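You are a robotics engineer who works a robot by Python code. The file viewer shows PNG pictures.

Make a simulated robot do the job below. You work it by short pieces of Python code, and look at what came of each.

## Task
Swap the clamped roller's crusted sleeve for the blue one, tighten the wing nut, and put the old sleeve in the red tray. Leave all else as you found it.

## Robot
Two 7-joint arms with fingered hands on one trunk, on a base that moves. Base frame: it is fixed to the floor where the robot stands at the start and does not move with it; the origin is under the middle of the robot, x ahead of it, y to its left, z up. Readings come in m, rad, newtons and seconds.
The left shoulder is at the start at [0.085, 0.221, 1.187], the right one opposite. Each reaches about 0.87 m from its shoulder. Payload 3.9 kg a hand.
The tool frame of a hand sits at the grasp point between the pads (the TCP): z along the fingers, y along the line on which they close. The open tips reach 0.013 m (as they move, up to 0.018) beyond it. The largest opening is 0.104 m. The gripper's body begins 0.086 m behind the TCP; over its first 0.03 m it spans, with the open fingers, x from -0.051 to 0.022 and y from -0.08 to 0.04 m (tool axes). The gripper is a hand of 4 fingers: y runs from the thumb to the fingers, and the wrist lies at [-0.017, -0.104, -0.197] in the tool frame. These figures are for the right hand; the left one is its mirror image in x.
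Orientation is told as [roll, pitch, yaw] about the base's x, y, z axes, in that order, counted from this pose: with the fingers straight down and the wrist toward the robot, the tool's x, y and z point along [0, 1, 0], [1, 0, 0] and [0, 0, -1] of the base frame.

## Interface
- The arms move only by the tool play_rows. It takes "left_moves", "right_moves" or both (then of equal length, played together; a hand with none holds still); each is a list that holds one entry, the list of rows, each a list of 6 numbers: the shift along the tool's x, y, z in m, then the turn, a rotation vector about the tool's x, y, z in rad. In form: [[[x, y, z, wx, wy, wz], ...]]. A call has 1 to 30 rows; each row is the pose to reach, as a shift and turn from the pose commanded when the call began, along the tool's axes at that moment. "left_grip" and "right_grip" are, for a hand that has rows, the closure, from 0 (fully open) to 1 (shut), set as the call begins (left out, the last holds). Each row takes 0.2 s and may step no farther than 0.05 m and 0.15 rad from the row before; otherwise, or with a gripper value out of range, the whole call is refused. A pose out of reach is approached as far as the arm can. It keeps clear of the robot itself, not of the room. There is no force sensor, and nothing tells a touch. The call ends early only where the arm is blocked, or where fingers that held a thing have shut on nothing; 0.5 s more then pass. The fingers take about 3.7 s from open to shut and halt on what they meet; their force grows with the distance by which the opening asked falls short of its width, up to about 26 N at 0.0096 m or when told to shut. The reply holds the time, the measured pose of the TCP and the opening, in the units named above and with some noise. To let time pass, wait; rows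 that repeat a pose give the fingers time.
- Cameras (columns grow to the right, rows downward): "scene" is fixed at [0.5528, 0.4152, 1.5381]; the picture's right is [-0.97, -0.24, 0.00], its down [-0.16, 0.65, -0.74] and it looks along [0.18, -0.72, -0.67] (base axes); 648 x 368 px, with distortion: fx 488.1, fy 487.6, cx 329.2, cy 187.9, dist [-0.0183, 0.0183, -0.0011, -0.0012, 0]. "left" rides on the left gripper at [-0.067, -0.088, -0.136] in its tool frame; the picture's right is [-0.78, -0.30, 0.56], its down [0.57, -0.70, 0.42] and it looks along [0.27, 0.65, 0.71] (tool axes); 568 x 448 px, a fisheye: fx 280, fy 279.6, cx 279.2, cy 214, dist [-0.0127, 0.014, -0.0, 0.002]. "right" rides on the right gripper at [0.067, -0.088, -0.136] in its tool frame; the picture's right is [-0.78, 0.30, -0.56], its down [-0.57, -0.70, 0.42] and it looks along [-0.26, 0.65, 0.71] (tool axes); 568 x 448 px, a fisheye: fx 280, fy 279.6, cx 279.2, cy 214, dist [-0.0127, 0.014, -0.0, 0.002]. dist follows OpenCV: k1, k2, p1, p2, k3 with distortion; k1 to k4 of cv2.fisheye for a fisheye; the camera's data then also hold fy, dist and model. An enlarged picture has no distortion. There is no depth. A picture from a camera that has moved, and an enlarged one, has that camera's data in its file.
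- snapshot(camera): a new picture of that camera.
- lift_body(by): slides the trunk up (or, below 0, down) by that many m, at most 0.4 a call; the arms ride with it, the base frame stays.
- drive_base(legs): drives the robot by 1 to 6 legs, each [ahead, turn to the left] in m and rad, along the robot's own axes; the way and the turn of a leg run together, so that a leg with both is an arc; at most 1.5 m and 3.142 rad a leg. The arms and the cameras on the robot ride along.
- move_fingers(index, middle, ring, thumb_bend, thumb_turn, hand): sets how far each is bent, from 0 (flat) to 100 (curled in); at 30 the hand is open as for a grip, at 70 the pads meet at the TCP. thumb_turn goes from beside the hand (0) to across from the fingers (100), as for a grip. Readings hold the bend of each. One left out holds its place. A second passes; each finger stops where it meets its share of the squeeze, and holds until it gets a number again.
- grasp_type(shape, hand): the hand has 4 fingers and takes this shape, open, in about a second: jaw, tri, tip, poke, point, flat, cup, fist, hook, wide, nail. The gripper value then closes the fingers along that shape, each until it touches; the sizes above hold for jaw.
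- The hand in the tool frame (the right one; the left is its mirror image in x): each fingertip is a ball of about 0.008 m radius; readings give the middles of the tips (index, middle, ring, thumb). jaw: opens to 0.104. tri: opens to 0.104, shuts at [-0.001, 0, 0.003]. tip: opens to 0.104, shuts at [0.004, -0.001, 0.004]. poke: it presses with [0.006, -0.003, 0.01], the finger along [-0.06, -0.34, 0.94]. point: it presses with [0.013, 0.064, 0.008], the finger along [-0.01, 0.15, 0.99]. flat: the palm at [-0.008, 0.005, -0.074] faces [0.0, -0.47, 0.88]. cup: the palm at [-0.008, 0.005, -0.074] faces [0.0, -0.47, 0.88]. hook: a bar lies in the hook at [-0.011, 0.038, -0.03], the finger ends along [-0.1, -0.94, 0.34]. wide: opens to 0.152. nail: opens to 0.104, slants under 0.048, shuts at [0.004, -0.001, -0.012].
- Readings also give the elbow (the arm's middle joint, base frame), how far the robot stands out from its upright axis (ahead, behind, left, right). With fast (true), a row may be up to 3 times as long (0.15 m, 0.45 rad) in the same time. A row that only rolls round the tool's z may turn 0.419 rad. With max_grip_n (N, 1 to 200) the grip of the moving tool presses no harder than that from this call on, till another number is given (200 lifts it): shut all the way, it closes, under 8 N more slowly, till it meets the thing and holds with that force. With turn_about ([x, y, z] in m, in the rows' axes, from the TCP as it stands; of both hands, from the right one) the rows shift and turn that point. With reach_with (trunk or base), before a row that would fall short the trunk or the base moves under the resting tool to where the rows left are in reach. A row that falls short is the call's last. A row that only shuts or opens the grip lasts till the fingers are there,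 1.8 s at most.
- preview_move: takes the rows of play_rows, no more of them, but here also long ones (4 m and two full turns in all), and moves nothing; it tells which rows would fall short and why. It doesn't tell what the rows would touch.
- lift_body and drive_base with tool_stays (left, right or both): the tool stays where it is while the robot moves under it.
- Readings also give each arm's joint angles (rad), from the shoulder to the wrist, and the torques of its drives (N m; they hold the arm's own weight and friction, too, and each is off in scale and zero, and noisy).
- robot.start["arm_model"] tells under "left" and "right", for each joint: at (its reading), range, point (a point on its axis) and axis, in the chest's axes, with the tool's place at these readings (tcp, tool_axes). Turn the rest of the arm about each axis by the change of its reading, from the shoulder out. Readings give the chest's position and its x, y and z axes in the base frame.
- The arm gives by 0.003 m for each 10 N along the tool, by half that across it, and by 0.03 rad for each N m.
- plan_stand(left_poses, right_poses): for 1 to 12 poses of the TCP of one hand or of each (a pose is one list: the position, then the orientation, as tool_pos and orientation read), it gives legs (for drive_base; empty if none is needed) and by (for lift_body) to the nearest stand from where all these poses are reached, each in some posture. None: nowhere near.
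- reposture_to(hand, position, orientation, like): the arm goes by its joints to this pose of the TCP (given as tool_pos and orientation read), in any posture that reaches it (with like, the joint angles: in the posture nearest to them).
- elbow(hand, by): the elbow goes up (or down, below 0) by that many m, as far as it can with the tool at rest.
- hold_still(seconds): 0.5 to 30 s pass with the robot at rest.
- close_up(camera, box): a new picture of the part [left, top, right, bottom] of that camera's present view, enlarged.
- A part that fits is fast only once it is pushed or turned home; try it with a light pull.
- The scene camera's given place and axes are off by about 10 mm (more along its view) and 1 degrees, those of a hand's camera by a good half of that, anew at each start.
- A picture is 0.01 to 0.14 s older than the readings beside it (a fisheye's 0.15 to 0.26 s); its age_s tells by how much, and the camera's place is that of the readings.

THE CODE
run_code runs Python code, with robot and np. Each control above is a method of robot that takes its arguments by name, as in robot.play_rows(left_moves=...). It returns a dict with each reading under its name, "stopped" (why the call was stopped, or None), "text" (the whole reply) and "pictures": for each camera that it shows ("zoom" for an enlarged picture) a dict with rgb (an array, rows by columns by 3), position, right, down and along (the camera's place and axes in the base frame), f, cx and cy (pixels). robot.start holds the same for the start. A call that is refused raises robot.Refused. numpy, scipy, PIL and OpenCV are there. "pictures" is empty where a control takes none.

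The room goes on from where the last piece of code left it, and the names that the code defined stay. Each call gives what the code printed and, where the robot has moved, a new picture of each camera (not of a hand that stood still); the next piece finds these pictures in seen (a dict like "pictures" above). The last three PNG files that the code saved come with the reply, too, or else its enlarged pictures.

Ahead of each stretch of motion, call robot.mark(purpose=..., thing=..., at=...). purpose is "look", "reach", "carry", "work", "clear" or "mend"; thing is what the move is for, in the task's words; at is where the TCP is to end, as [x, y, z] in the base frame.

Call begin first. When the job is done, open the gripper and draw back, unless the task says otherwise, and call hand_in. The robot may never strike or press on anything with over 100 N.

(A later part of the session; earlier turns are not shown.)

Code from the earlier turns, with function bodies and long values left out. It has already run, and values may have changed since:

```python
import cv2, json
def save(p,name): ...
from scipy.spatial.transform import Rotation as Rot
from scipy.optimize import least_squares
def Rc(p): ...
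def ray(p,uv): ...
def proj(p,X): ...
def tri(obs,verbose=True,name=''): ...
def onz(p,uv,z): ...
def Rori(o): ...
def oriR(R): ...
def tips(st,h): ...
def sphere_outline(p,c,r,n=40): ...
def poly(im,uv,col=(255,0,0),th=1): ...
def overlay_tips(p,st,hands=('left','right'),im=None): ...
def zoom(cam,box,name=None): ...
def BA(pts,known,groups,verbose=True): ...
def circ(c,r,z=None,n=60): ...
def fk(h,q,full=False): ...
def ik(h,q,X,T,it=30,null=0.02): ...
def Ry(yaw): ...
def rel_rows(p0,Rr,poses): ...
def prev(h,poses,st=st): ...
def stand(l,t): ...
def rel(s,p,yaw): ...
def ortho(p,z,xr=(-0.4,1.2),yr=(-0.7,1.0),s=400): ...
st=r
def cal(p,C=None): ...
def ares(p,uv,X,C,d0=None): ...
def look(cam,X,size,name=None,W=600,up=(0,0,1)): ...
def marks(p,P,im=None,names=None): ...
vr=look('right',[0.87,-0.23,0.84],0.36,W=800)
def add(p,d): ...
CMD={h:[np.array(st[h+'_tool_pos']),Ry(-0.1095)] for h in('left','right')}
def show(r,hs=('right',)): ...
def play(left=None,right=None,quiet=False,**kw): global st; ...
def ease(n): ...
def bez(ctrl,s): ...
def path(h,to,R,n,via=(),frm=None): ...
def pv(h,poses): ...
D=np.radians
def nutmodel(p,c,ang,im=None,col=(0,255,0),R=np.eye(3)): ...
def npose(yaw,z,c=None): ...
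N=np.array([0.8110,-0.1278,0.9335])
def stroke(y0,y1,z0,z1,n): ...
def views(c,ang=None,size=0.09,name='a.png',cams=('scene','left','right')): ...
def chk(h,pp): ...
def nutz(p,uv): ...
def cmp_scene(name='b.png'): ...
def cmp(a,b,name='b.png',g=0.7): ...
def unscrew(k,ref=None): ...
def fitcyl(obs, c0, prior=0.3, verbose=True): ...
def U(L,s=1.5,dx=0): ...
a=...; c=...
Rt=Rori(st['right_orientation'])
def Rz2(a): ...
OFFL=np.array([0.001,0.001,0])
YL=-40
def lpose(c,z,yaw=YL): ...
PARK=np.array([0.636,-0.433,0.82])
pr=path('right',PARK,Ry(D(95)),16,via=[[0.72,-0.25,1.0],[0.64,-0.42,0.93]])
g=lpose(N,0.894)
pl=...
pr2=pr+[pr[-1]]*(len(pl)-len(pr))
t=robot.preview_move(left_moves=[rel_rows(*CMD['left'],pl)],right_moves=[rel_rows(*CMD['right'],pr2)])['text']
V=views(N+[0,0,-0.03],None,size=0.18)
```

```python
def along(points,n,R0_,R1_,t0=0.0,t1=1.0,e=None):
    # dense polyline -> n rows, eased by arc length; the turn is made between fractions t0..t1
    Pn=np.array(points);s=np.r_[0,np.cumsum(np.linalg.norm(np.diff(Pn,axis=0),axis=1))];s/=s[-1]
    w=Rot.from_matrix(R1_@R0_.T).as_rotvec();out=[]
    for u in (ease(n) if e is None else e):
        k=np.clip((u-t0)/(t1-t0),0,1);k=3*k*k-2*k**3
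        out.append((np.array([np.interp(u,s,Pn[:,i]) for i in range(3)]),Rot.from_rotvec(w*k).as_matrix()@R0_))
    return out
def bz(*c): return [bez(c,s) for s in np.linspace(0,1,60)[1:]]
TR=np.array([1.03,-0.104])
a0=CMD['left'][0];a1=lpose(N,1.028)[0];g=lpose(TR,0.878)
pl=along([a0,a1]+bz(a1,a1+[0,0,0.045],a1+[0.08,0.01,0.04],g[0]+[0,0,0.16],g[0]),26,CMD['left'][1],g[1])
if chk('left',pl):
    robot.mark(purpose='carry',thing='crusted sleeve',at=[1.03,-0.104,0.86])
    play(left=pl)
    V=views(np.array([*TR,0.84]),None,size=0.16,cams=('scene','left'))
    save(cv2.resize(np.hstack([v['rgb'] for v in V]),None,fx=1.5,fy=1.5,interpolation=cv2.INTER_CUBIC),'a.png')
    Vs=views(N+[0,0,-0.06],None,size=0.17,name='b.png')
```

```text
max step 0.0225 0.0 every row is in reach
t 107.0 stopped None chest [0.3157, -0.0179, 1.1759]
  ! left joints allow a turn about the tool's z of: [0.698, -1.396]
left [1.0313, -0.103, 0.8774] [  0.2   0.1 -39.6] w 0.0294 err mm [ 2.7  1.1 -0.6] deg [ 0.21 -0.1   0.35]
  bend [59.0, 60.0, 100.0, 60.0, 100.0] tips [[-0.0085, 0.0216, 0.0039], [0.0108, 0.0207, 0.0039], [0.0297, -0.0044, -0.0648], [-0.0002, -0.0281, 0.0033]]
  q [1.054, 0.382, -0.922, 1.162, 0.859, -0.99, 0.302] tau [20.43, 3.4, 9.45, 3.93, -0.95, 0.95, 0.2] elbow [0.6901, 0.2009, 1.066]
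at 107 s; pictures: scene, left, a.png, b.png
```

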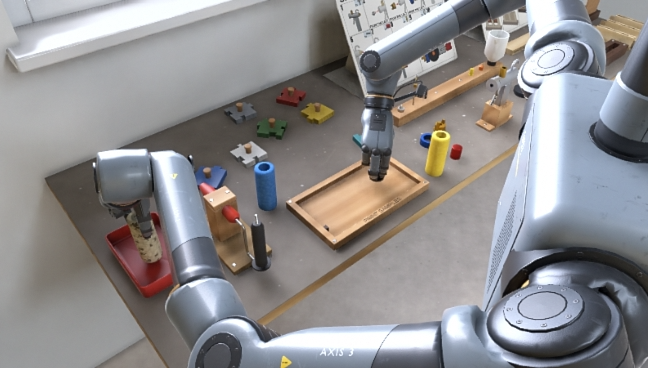

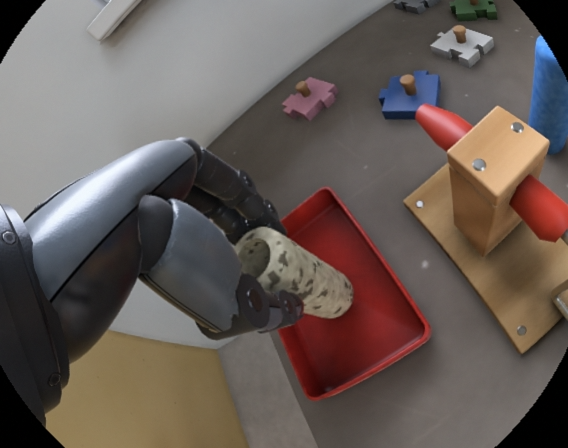

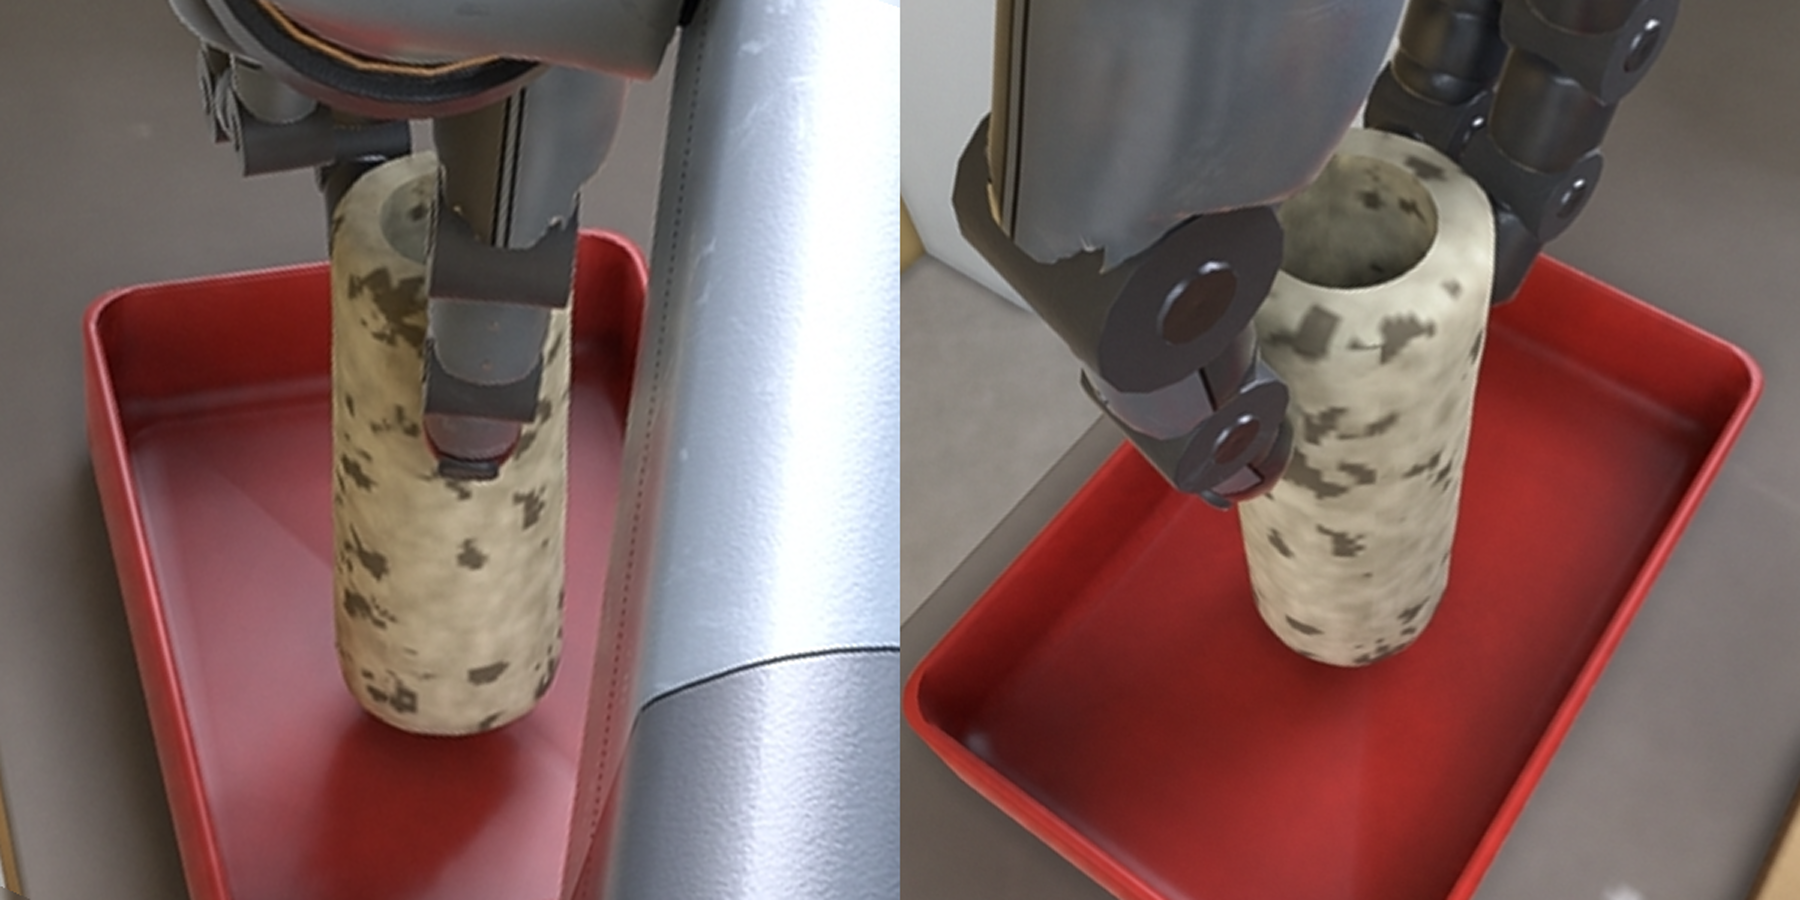

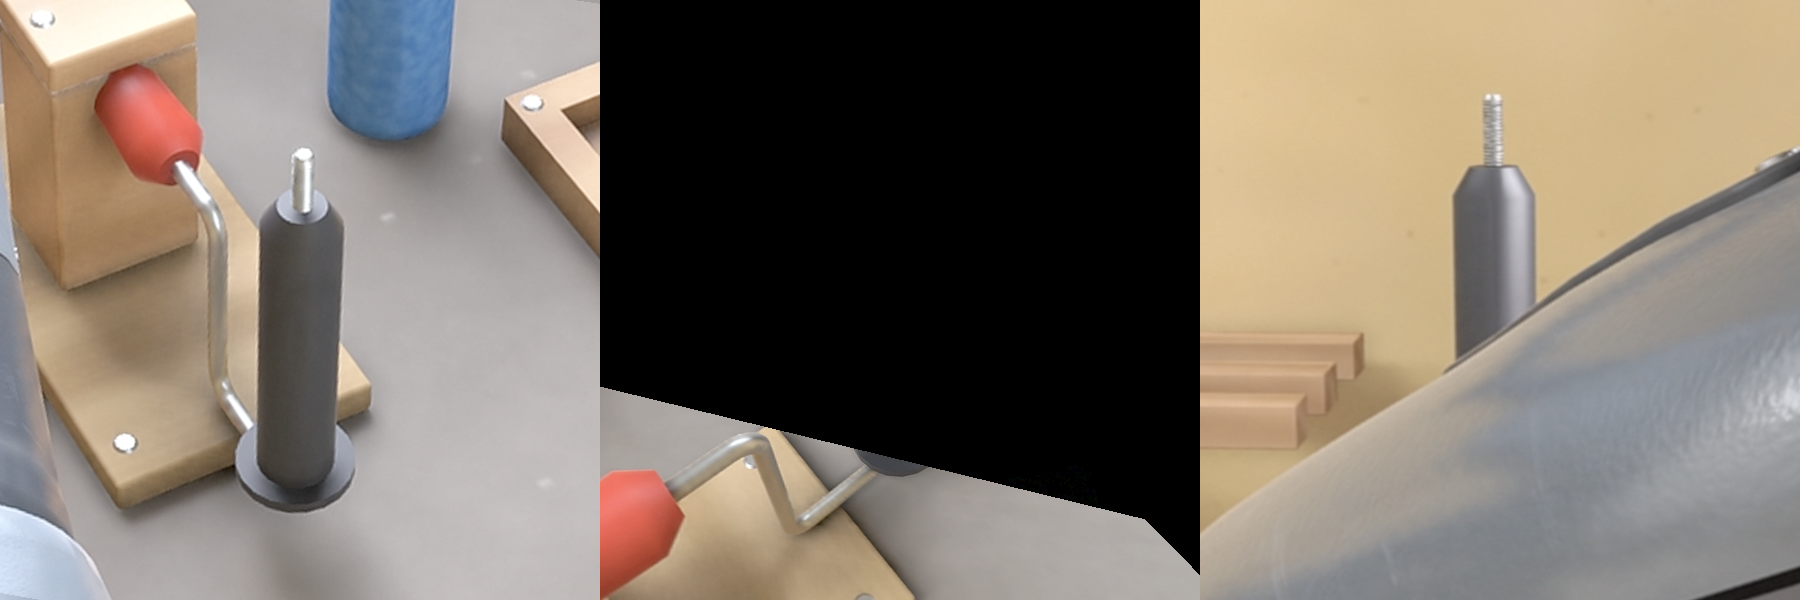

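```python
def fitsleeve(sil,bore,c0,verbose=True):
    S_=[ray(cal(p),uv) for p,L in sil for uv in L];B_=[ray(cal(p),uv) for p,L in bore for uv in L];rr=0.004
    def f(x):
        a=np.array([x[3],x[4],1.]);a/=np.linalg.norm(a);m=x[:3]-0.055*a;out=[]
        for o,d in S_:
            t=(m-o)@d+np.linspace(-0.08,0.08,801);X=o+t[:,None]*d-m;z=X@a;r=np.linalg.norm(X-z[:,None]*a,axis=1)
            q=np.c_[r-(0.021-rr),np.abs(z)-(0.055-rr)];sd=np.linalg.norm(np.maximum(q,0),axis=1)+np.minimum(q.max(1),0)-rr
            out.append(sd.min()*1000)
        for o,d in B_:
            X=o+d*((x[:3]-o)@a)/(d@a);out.append((np.linalg.norm(X-x[:3])-0.0125)*1000)
        return np.r_[out,x[3:]]
    s=least_squares(f,np.r_[c0,0,0],x_scale=[1e-3]*3+[.02]*2,diff_step=None);a=np.array([s.x[3],s.x[4],1.]);a/=np.linalg.norm(a)
    if verbose: print('top',s.x[:3],'bottom',s.x[:3]-0.11*a,'axis',a,'tilt',np.degrees(np.arccos(a[2])).round(1),'rms',np.sqrt(np.mean(s.fun**2)).round(2))
    return s.x[:3],a
c,a=fitsleeve([(V[0],U([(333,240),(332,400),(335,620),(352,700),(400,730),(450,737),(510,722),(555,680),(567,560),(573,330),(370,175)])),
 (V[1],U([(1370,128),(1440,148),(1493,220),(1475,400),(1449,570),(1420,635),(1350,667),(1280,638),(1250,580),(1240,510)],dx=900))],
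 [(V[1],U([(1345,153),(1400,170),(1438,220),(1410,270),(1345,288),(1290,275)],dx=900)),(V[0],U([(381,222),(405,258),(405,185)]))],np.array(st['left_tool_pos'])+[0,0,0.02])
Rt=Rori(st['left_orientation']);print(Rt.T@(c-st['left_tool_pos']),Rt.T@a)
tri([(cal(V[0]),U([(128,418)])[0]),(cal(vr),(222,126))],name='floor corner')
STUD=tri([(cal(Vs[0]),(303,153)),(cal(Vs[2]),(292.5,94))],name='stud top')
```

```text
top [ 1.0305 -0.1038  0.8965] bottom [ 1.0292 -0.1036  0.7865] axis [ 0.0118 -0.0016  0.9999] tilt 0.7 rms 0.77
[-0.0011 -0.0001 -0.0191] [ 0.0103  0.0091 -0.9999]
floor corner [ 1.012  -0.0505  0.8456] [np.float64(49.2), np.float64(49.2)]
stud top [ 0.8104 -0.1275  0.9321] [np.float64(1.0), np.float64(1.0)]
at 107 s; pictures: none, as the robot has not moved
```

```python
play(left=[lpose(TR,z) for z in (0.872,0.866,0.862,0.860)])
robot.mark(purpose='clear',thing='crusted sleeve',at=[1.03,-0.104,0.93])
play(left=[tuple(CMD['left'])],left_grip=0.33)
V=views(np.array([*TR,0.83]),None,size=0.16,cams=('scene','left'))
```

```text
t 108.3 stopped None chest [0.3142, -0.0174, 1.1764]
  ! left joints allow a turn about the tool's z of: [0.698, -1.396]
left [1.0297, -0.1045, 0.8647] [  0.2  -0.3 -39.6] w 0.0291 err mm [ 1.1 -0.4  4.7] deg [-0.05 -0.33  0.41]
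  bend [59.0, 60.0, 100.0, 60.0, 100.0] tips [[-0.0085, 0.0216, 0.0039], [0.0108, 0.0207, 0.0039], [0.0297, -0.0044, -0.0648], [-0.0002, -0.0281, 0.0033]]
  q [1.037, 0.37, -0.929, 1.143, 0.845, -0.96, 0.298] tau [16.7, 3.29, 6.41, 2.69, -0.55, 0.01, 0.08] elbow [0.6863, 0.1966, 1.0592]
t 109.7 stopped None chest [0.3164, -0.0159, 1.1769]
  ! left joints allow a turn about the tool's z of: [0.698, -1.396]
left [1.0304, -0.1037, 0.8597] [  0.2   0.1 -39.6] w 0.0714 err mm [ 1.8  0.4 -0.3] deg [ 0.25 -0.06  0.35]
  bend [43.0, 43.0, 95.0, 43.0, 99.0] tips [[-0.0116, 0.0422, 0.0059], [0.0103, 0.0431, 0.0039], [0.0304, -0.0068, -0.0539], [0.0002, -0.0441, 0.003]]
  q [1.033, 0.368, -0.93, 1.14, 0.845, -0.958, 0.297] tau [20.87, 3.03, 8.84, 3.67, -0.89, 0.96, 0.1] elbow [0.6873, 0.1999, 1.0544]
at 110 s; pictures: scene, left, a.png
```

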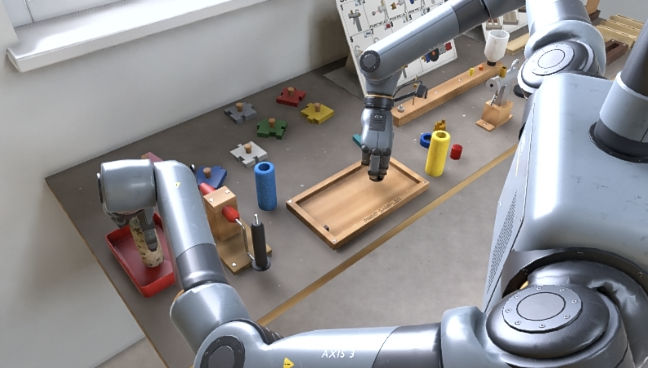

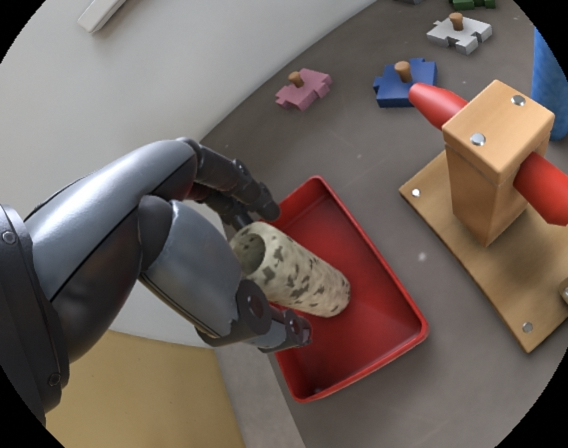

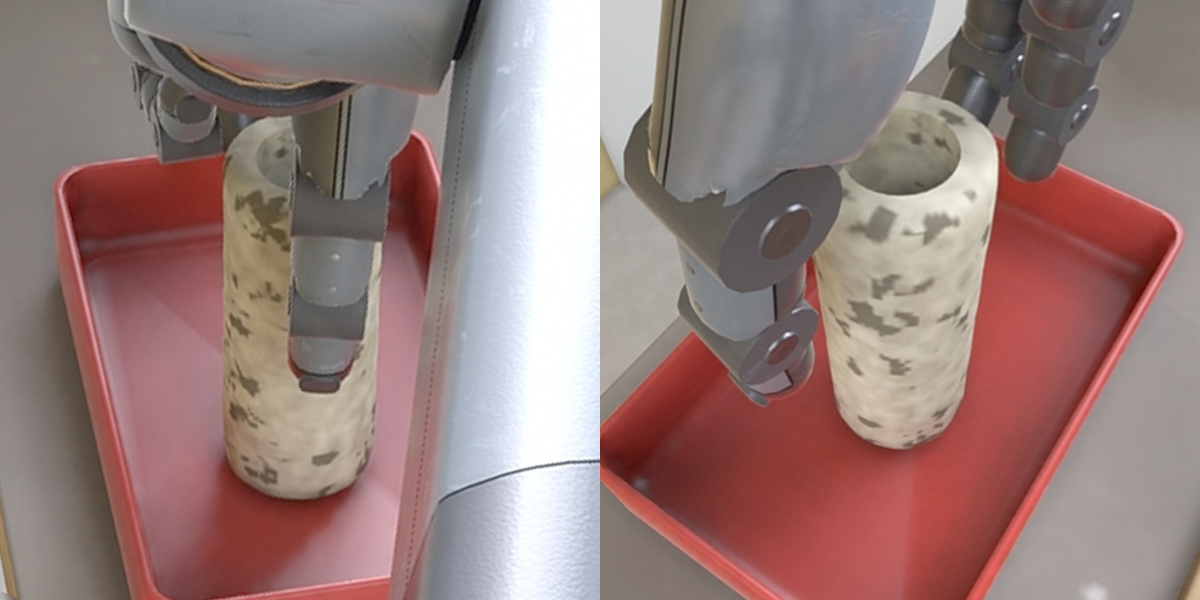

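```python
B=np.array([0.8637,-0.3108,0.878])
a0=CMD['left'][0];a1=a0+[0,0,0.045];g=lpose(B,0.858,-45);g1=g[0]+[0,0,0.045]
pl=along([a0,a1]+bz(a1,a1+[0,0,0.06],a1+[-0.03,-0.04,0.06],g1+[0.03,0.04,0.06],g1+[0,0,0.06],g1)+[g[0]],20,CMD['left'][1],g[1],0.15,0.85)
if chk('left',pl):
    robot.mark(purpose='reach',thing='blue sleeve',at=[float(x) for x in g[0]])
    play(left=pl)
    V=views(B+[0,0,-0.03],None,size=0.16)
    print((tips(st,'left')-B)@g[1])
```

```text
max step 0.0272 0.012 every row is in reach
t 114.1 stopped None chest [0.3165, -0.0158, 1.1765]
  ! left joints allow a turn about the tool's z of: [1.047, -0.698]
left [0.8628, -0.3092, 0.8592] [  0.    0.2 -44.8] w 0.0715 err mm [0.5 1.6 1.2] deg [0.16 0.16 0.19]
  bend [43.0, 43.0, 95.0, 43.0, 99.0] tips [[-0.0116, 0.0422, 0.0059], [0.0103, 0.0431, 0.0039], [0.0304, -0.0068, -0.0539], [0.0002, -0.0441, 0.003]]
  q [1.108, 0.035, -1.171, 1.213, 0.607, -1.059, 0.747] tau [16.98, 0.17, 9.41, 4.04, -1.06, 0.7, 0.19] elbow [0.6683, 0.102, 1.0529]
[[-0.011   0.0404  0.0249]
 [ 0.0109  0.0413  0.0229]
 [ 0.0309 -0.0085 -0.0351]
 [ 0.0005 -0.0459  0.0216]]
at 114 s; pictures: scene, left, a.png
```

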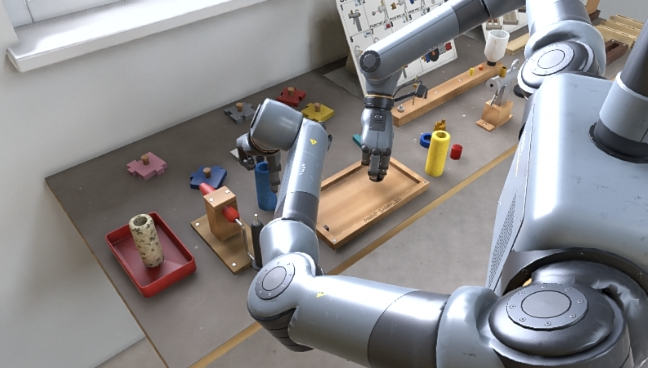

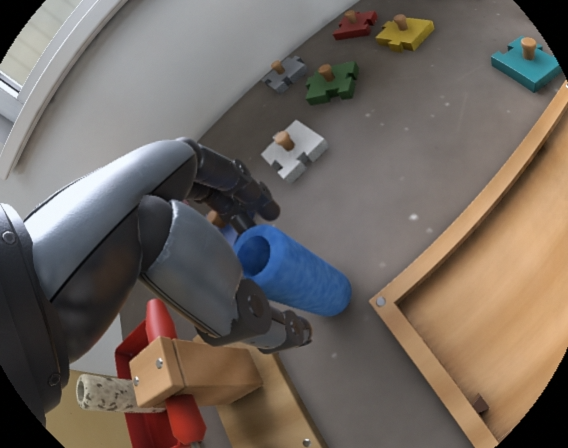

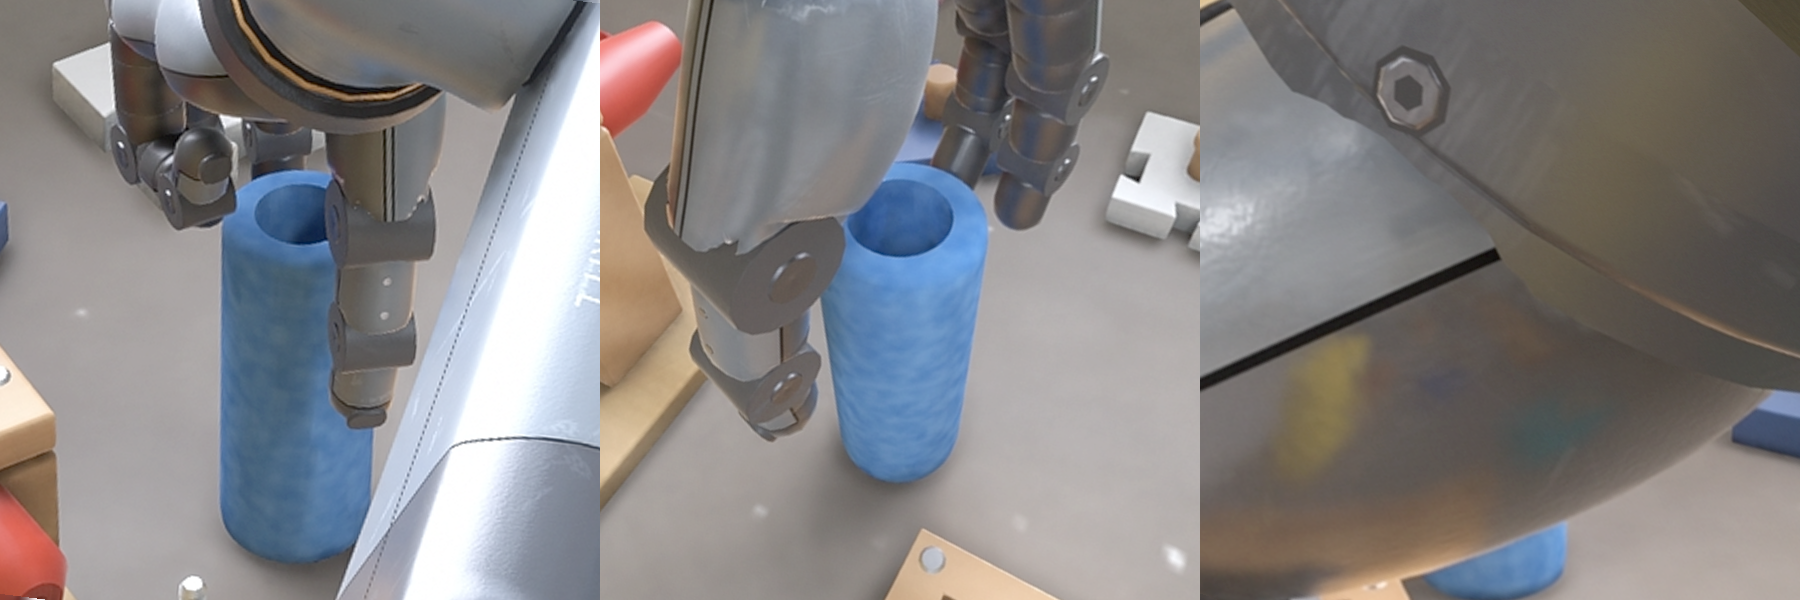

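```python
r=play(left=[tuple(CMD['left'])],left_grip=1.0)
V=views(B+[0,0,-0.03],None,size=0.16,cams=('scene','left'),name='b.png')
if 0.024<r['left_gripper_width']<0.042 and not r['stopped']:
    a0=CMD['left'][0];g=lpose(N,1.032)
    pl=along([a0]+bz(a0,a0+[0,0,0.10],a0+[0,0.01,0.19],g[0]+[0.01,-0.05,0.03],g[0]+[0,0,0.025],g[0]),17,CMD['left'][1],g[1],0.15,0.9)
    print(np.array([p[0] for p in pl]))
    if chk('left',pl):
        robot.mark(purpose='carry',thing='blue sleeve',at=[0.81,-0.128,0.893])
        play(left=pl)
        V=[look(k,N+[0,0,0.045],0.17,W=700) for k in('scene','left','right')];save(np.hstack([v['rgb'] for v in V]),'a.png')
```

```text
t 116.6 stopped None chest [0.3163, -0.016, 1.1764]
  ! left joints allow a turn about the tool's z of: [1.047, -0.698]
left [0.8626, -0.3093, 0.8592] [  0.    0.2 -44.7] w 0.0313 err mm [0.3 1.5 1.2] deg [0.16 0.16 0.31]
  bend [58.0, 59.0, 99.0, 59.0, 100.0] tips [[-0.0084, 0.0231, 0.0036], [0.0112, 0.0215, 0.0041], [0.0302, -0.0075, -0.0591], [0.0004, -0.0273, 0.0031]]
  q [1.108, 0.035, -1.171, 1.213, 0.607, -1.059, 0.747] tau [17.6, 0.41, 9.85, 3.86, -1.06, 0.77, 0.13] elbow [0.6683, 0.102, 1.0529]
[[ 0.8623 -0.3108  0.8668]
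 [ 0.8622 -0.3105  0.8795]
 [ 0.8621 -0.3098  0.8955]
 [ 0.8617 -0.308   0.9143]
 [ 0.8608 -0.3045  0.9351]
 [ 0.859  -0.2982  0.9572]
 [ 0.8562 -0.2884  0.9791]
 [ 0.852  -0.2745  0.9995]
 [ 0.8467 -0.2569  1.0169]
 [ 0.8406 -0.2369  1.0306]
 [ 0.8342 -0.2156  1.0404]
 [ 0.8278 -0.1944  1.0466]
 [ 0.822  -0.1743  1.0497]
 [ 0.8169 -0.1562  1.0498]
 [ 0.8128 -0.141   1.0467]
 [ 0.8102 -0.1307  1.0401]
 [ 0.8096 -0.1279  1.032 ]]
max step 0.0253 0.013 every row is in reach
t 120.5 stopped None chest [0.3163, -0.0165, 1.1753]
  ! left joints allow a turn about the tool's z of: [3.665, -2.269]
left [0.812, -0.1309, 1.0342] [ -0.1  -0.1 -40. ] w 0.0291 err mm [ 2.4 -3.   2.2] deg [-0.12 -0.05 -0.05]
  bend [58.0, 60.0, 100.0, 60.0, 100.0] tips [[-0.0086, 0.0234, 0.0041], [0.0112, 0.0215, 0.0041], [0.0302, -0.0049, -0.0646], [-0.0001, -0.0261, 0.003]]
  q [1.023, 0.597, -0.862, 2.128, 0.813, -1.555, 0.86] tau [15.74, 2.24, 11.05, 2.26, -1.11, 0.64, 0.12] elbow [0.689, 0.2645, 1.0787]
at 121 s; pictures: scene, left, b.png
```

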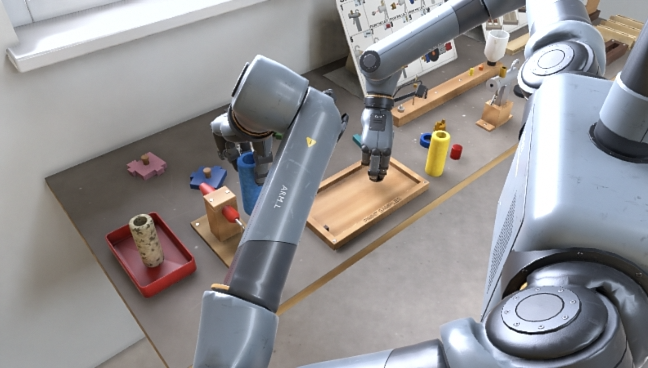

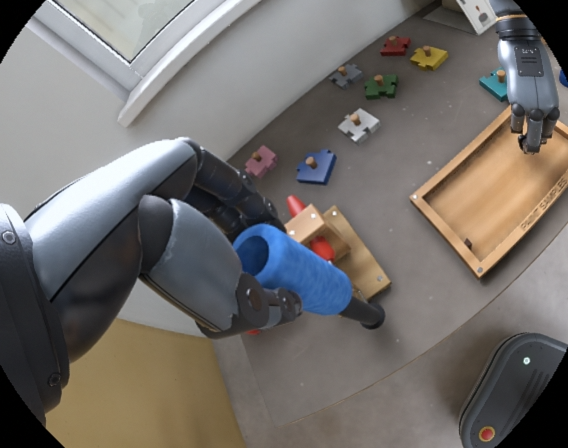

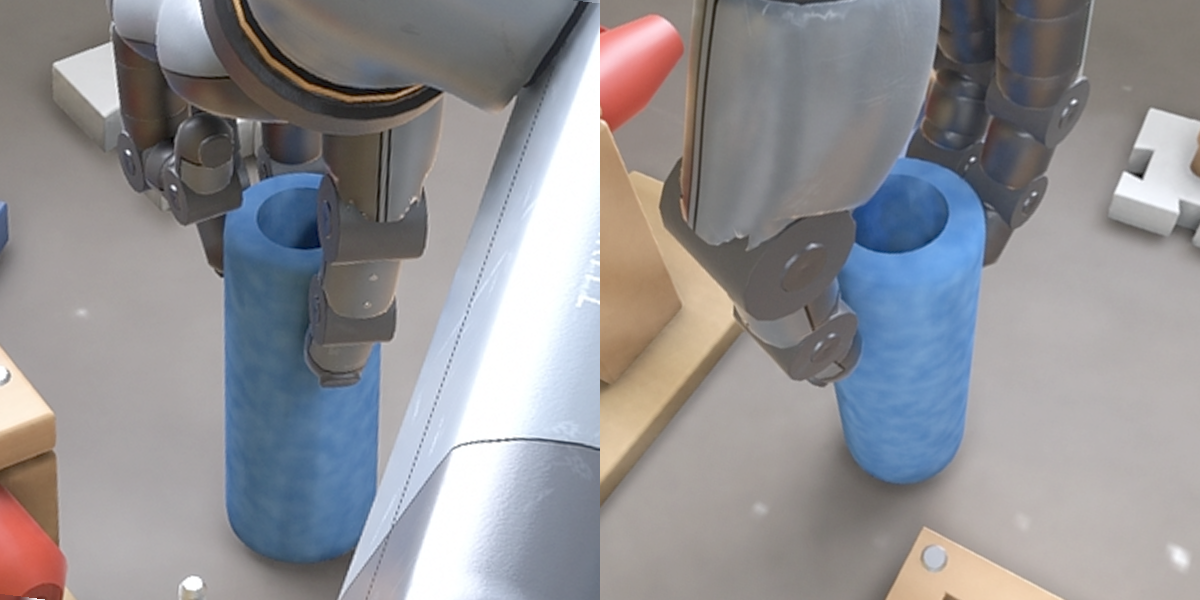

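```python
def axisline(v,im=None):
    im=v['rgb'].copy() if im is None else im
    poly(im,proj(cal(v),[[N[0],N[1],z] for z in(0.80,1.06)]),(255,0,0));return im
V=[look(k,N+[0,0,0.045],0.17) for k in('scene','left','right')];save(np.hstack([axisline(v) for v in V]),'d.png')
```

```text
at 121 s; pictures: d.png
```

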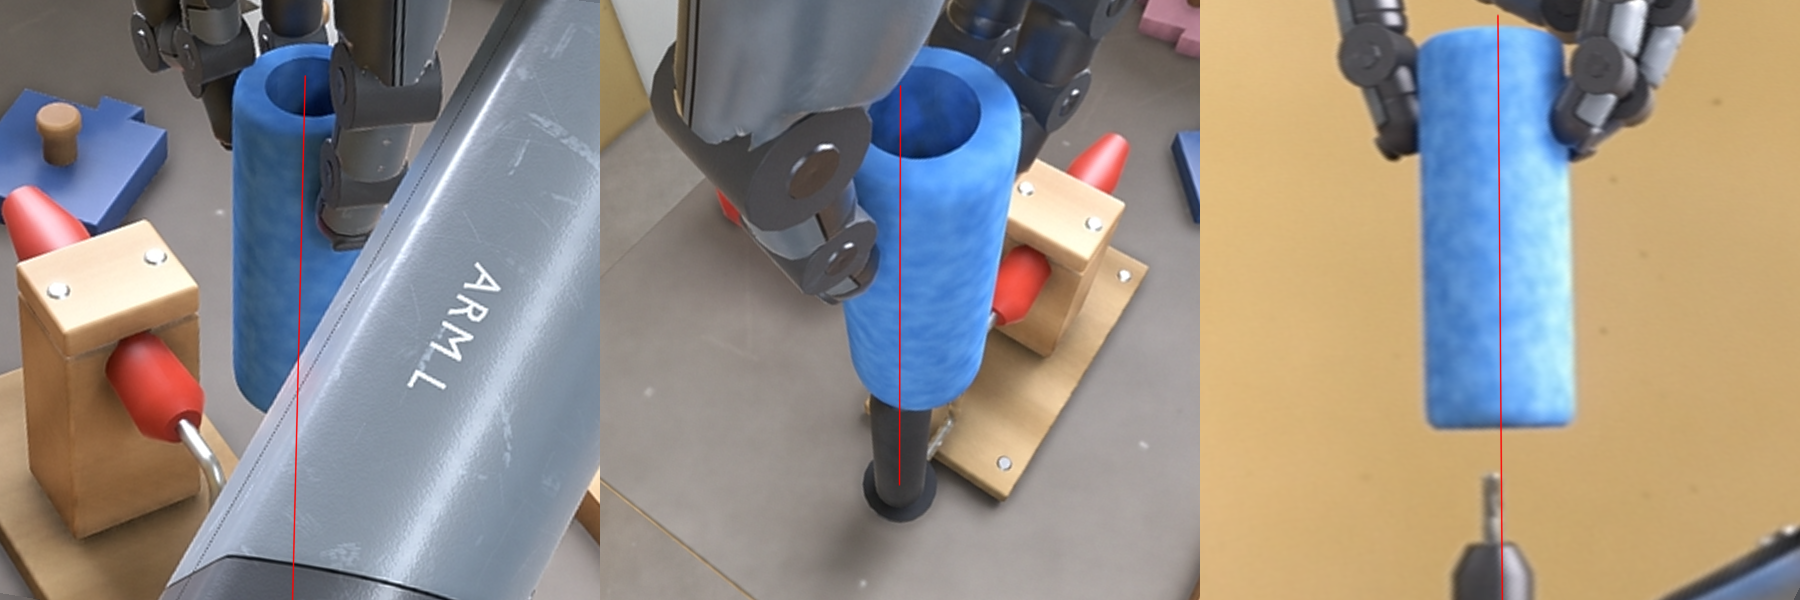

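```python
c=N+[0.0003,0.0028,0]
pl=[lpose(c,z) for z in (1.029,1.023,1.016,1.009,1.003,0.997,0.991,0.984,0.975,0.963,0.949,0.935,0.922,0.912,0.906)]
robot.mark(purpose='work',thing='blue sleeve',at=[0.81,-0.128,0.892])
play(left=pl)
V=[look(k,N+[0,0,-0.06],0.17) for k in('scene','left','right')];save(np.hstack([v['rgb'] for v in V]),'a.png')
```

```text
t 123.9 stopped None chest [0.316, -0.0166, 1.1752]
  ! left joints allow a turn about the tool's z of: [3.84, -1.047]
left [0.8127, -0.1269, 0.9075] [  0.    0.1 -40.2] w 0.0293 err mm [ 2.8 -1.8  1.5] deg [ 0.04  0.04 -0.16]
  bend [58.0, 60.0, 100.0, 60.0, 100.0] tips [[-0.0086, 0.0234, 0.0041], [0.0112, 0.0215, 0.0041], [0.0302, -0.0049, -0.0646], [-0.0007, -0.0261, 0.0031]]
  q [0.819, 0.609, -1.049, 2.065, 0.559, -1.326, 0.85] tau [14.85, 2.22, 10.99, 3.57, -1.24, 0.32, 0.13] elbow [0.6505, 0.2825, 1.0245]
at 124 s; pictures: scene, left, a.png
```

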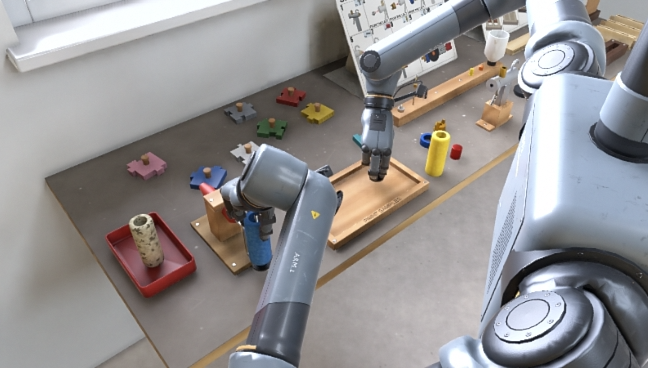

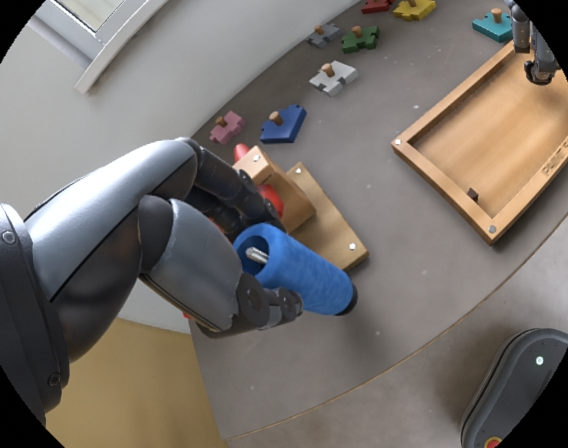

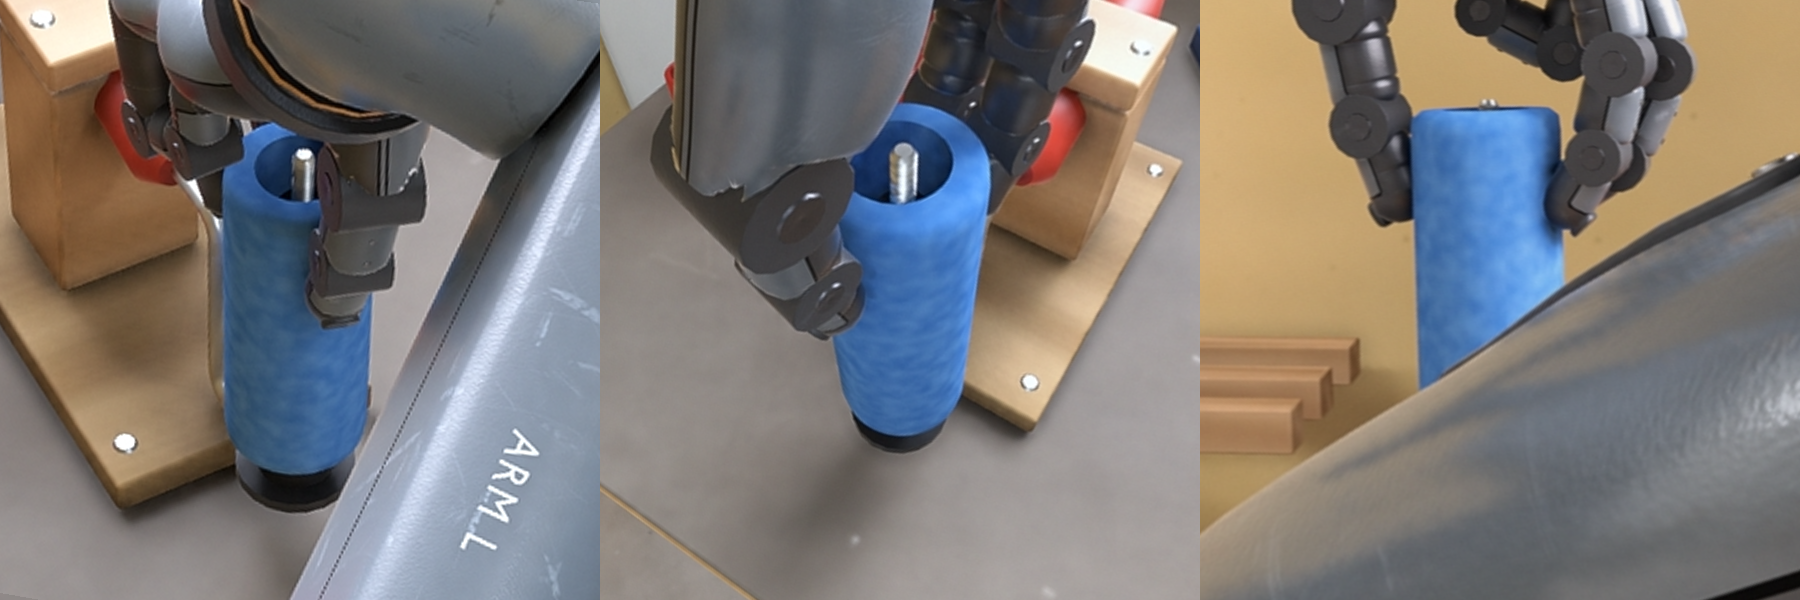

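```python
c=N+[-0.0003,0.002,0]
play(left=[lpose(c,z) for z in (0.901,0.896,0.8925,0.890,0.889)])
V=[look(k,N+[0,0,-0.06],0.17) for k in('scene','left','right')];save(np.hstack([v['rgb'] for v in V]),'a.png')
V2=views(N+[0,0,-0.035],None,size=0.14,name='b.png')
```

```text
t 125.0 stopped None chest [0.316, -0.0181, 1.1762]
  ! left joints allow a turn about the tool's z of: [3.84, -1.047]
left [0.8113, -0.1262, 0.8928] [ -0.1  -0.1 -40.1] w 0.0293 err mm [ 2.  -0.3  3.8] deg [-0.16 -0.01 -0.11]
  bend [58.0, 60.0, 100.0, 60.0, 100.0] tips [[-0.0086, 0.0234, 0.0041], [0.0112, 0.0215, 0.0041], [0.0302, -0.0049, -0.0646], [-0.0007, -0.0261, 0.0031]]
  q [0.805, 0.613, -1.08, 2.049, 0.529, -1.288, 0.862] tau [11.36, 2.32, 6.9, 2.41, -0.66, -0.09, 0.02] elbow [0.6482, 0.2853, 1.0233]
at 125 s; pictures: scene, left, a.png, b.png
```

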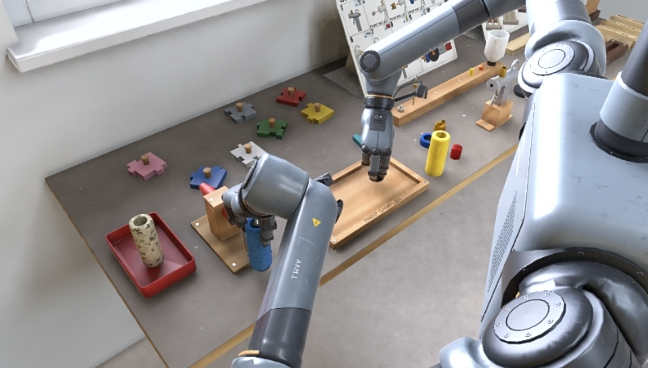

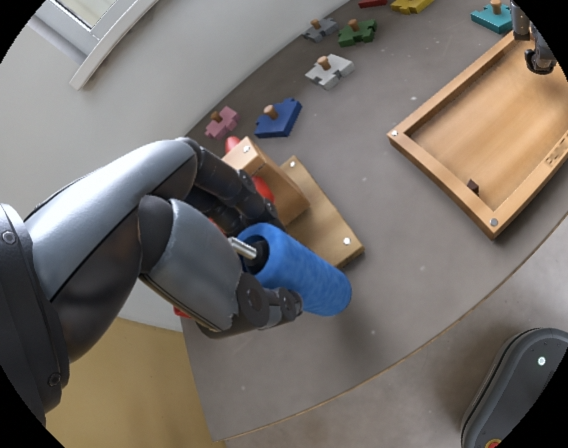

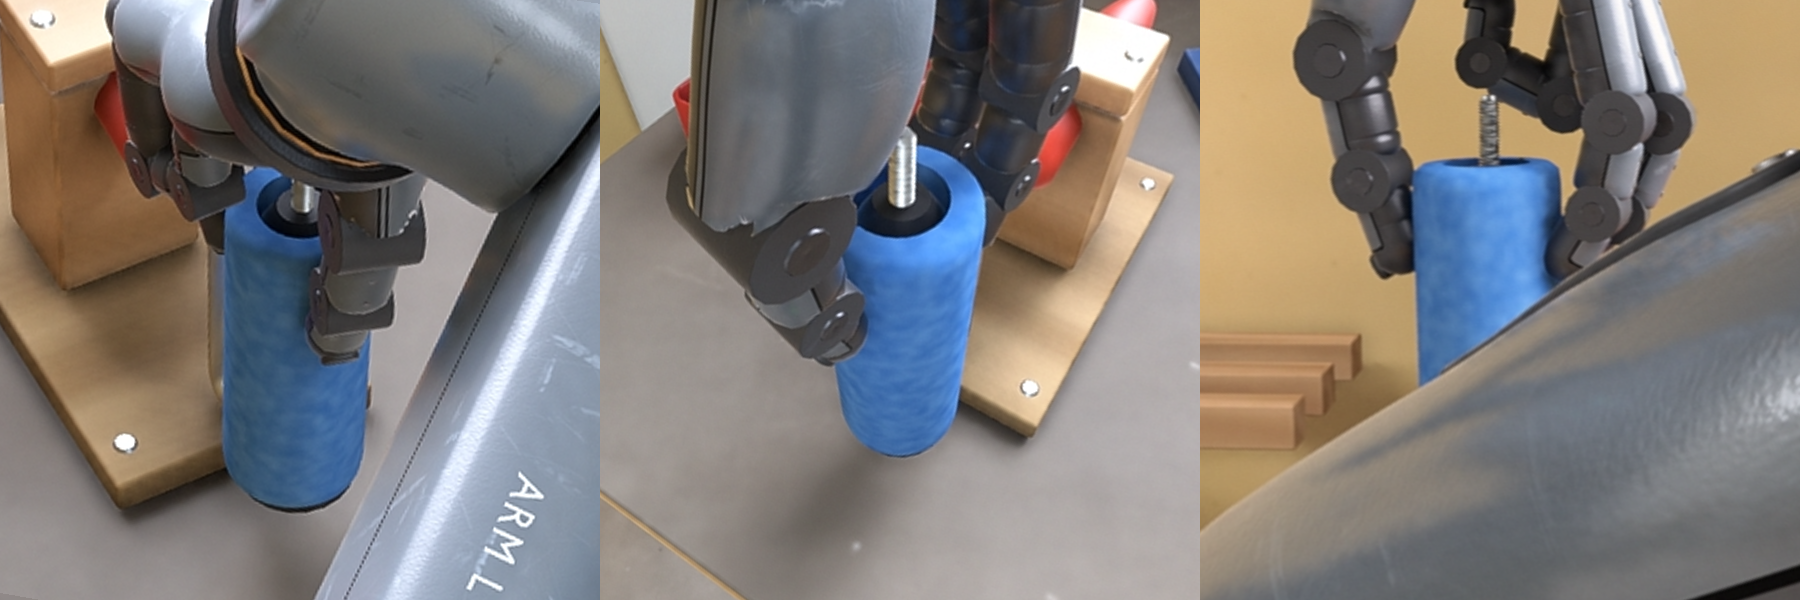

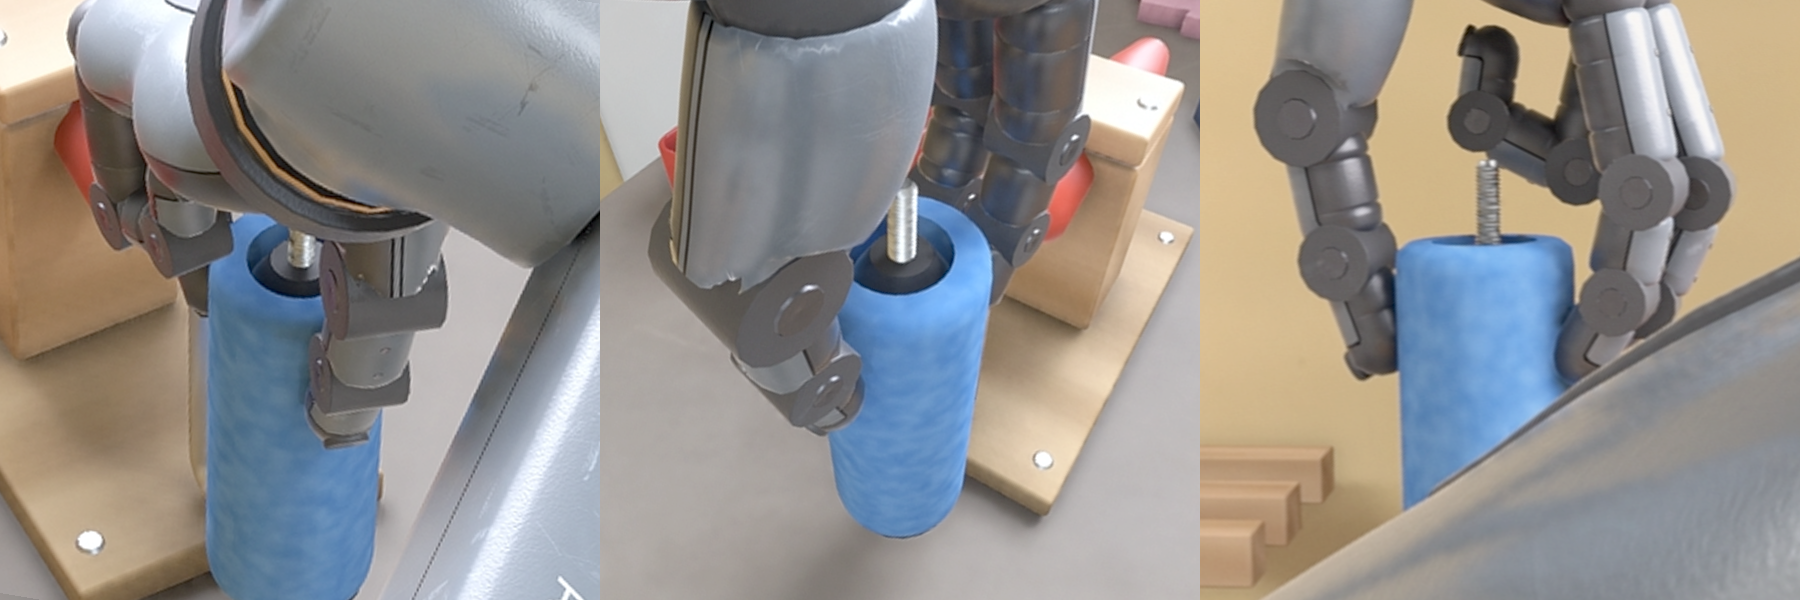

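```python
LW=np.array([1.03,0.08,1.0]);RLW=Ry(D(-65))
sl=robot.snapshot(camera='left')['pictures']['left'];Rt=Rori(st['left_orientation'])
Xe=np.array(st['left_tool_pos'])+Rt@RLW.T@(N-LW);print('nut pixel from the waiting pose',proj(sl,Xe))
a0=CMD['left'][0];a1=a0+[0,0,0.06]
pl=along([a0,a1]+bz(a1,a1+[0,0,0.05],a1+[0.05,0.07,0.06],LW),16,CMD['left'][1],RLW,0.2,1.0)
NOFF=np.array([-0.003,-0.0004,0.0195]);Rg=Ry(D(144.5));tg=np.array([N[0],N[1],0.940])-Rg@NOFF
b0=CMD['right'][0]
pr=[tuple(CMD['right'])]*4+along([b0]+bz(b0,b0+[0,0,0.10],[0.72,-0.27,1.0],tg+[0,0,0.04],tg),18,CMD['right'][1],Rg,0.05,0.9)
pl2=pl+[pl[-1]]*(len(pr)-len(pl))
t=robot.preview_move(left_moves=[rel_rows(*CMD['left'],pl2)],right_moves=[rel_rows(*CMD['right'],pr)])['text'];print(t)
chk('left',pl);chk('right',pr);print(np.array([p[0] for p in pr[-5:]]))
if t.startswith('every'):
    robot.mark(purpose='clear',thing='blue sleeve',at=[float(x) for x in LW])
    play(left=[tuple(CMD['left'])],left_grip=0.33,quiet=True)
    robot.mark(purpose='carry',thing='wing nut',at=[float(tg[0]),float(tg[1]),0.937])
    play(left=pl,right=pr,left_grip=0.0)
    V=[look(k,N+[0,0,0.003],0.085) for k in('scene','left','right')];save(np.hstack([v['rgb'] for v in V]),'a.png')
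```

```text
nut pixel from the waiting pose [[492.3405  57.0674]]
every row is in reach
left fingertips at the last pose, as now bent (base frame): [[1.033, 0.055, 0.997], [1.05, 0.066, 0.997], [1.056, 0.098, 1.065], [1.019, 0.104, 0.998]]
right fingertips at the last pose, as now bent (base frame): [[0.8, -0.132, 0.955], [0.805, -0.113, 0.958], [0.83, -0.107, 1.024], [0.819, -0.136, 0.957]]
max step 0.0318 0.066 every row is in reach
max step 0.0313 0.112 every row is in reach
[[ 0.7782 -0.1802  0.9827]
 [ 0.7899 -0.1608  0.981 ]
 [ 0.7997 -0.1448  0.9767]
 [ 0.8067 -0.1336  0.9691]
 [ 0.8089 -0.13    0.9595]]
t 131.4 stopped None chest [0.3163, -0.0178, 1.1756]
  ! left joints allow a turn about the tool's z of: [0.524, -2.793]
  ! right joints allow a turn about the tool's z of: [1.396, -1.745]
left [1.0297, 0.0798, 0.9992] [ -0.2   0.1 -64.7] w 0.0952 err mm [-0.3 -0.2 -0.8] deg [0.01 0.26 0.31]
  bend [31.0, 30.0, 95.0, 36.0, 98.0] tips [[-0.0123, 0.0586, 0.0034], [0.0111, 0.0601, 0.005], [0.0302, -0.0067, -0.0542], [0.0003, -0.0604, 0.0007]]
  q [1.056, 0.792, -0.62, 1.307, 1.47, -1.312, -0.475] tau [20.59, 5.65, 11.02, 2.75, -0.47, 0.76, 0.14] elbow [0.6813, 0.314, 1.1199]
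right [0.809, -0.1288, 0.9607] [  0.1  -0.1 144.4] w 0.0053 err mm [0.1 1.2 1.2] deg [ 0.02  0.13 -0.11]
  bend [70.0, 67.0, 100.0, 68.0, 100.0] tips [[0.0068, 0.0062, 0.0041], [-0.0109, 0.0122, 0.0019], [-0.0303, -0.0043, -0.0635], [0.0003, -0.0114, 0.0035]]
  q [1.48, 0.826, -1.333, 1.543, 2.293, -1.55, -1.648] tau [17.64, 7.26, 8.55, -0.71, -0.07, 0.05, -0.05] elbow [0.6305, -0.3907, 1.2111]
at 132 s; pictures: scene, right, left, a.png
```

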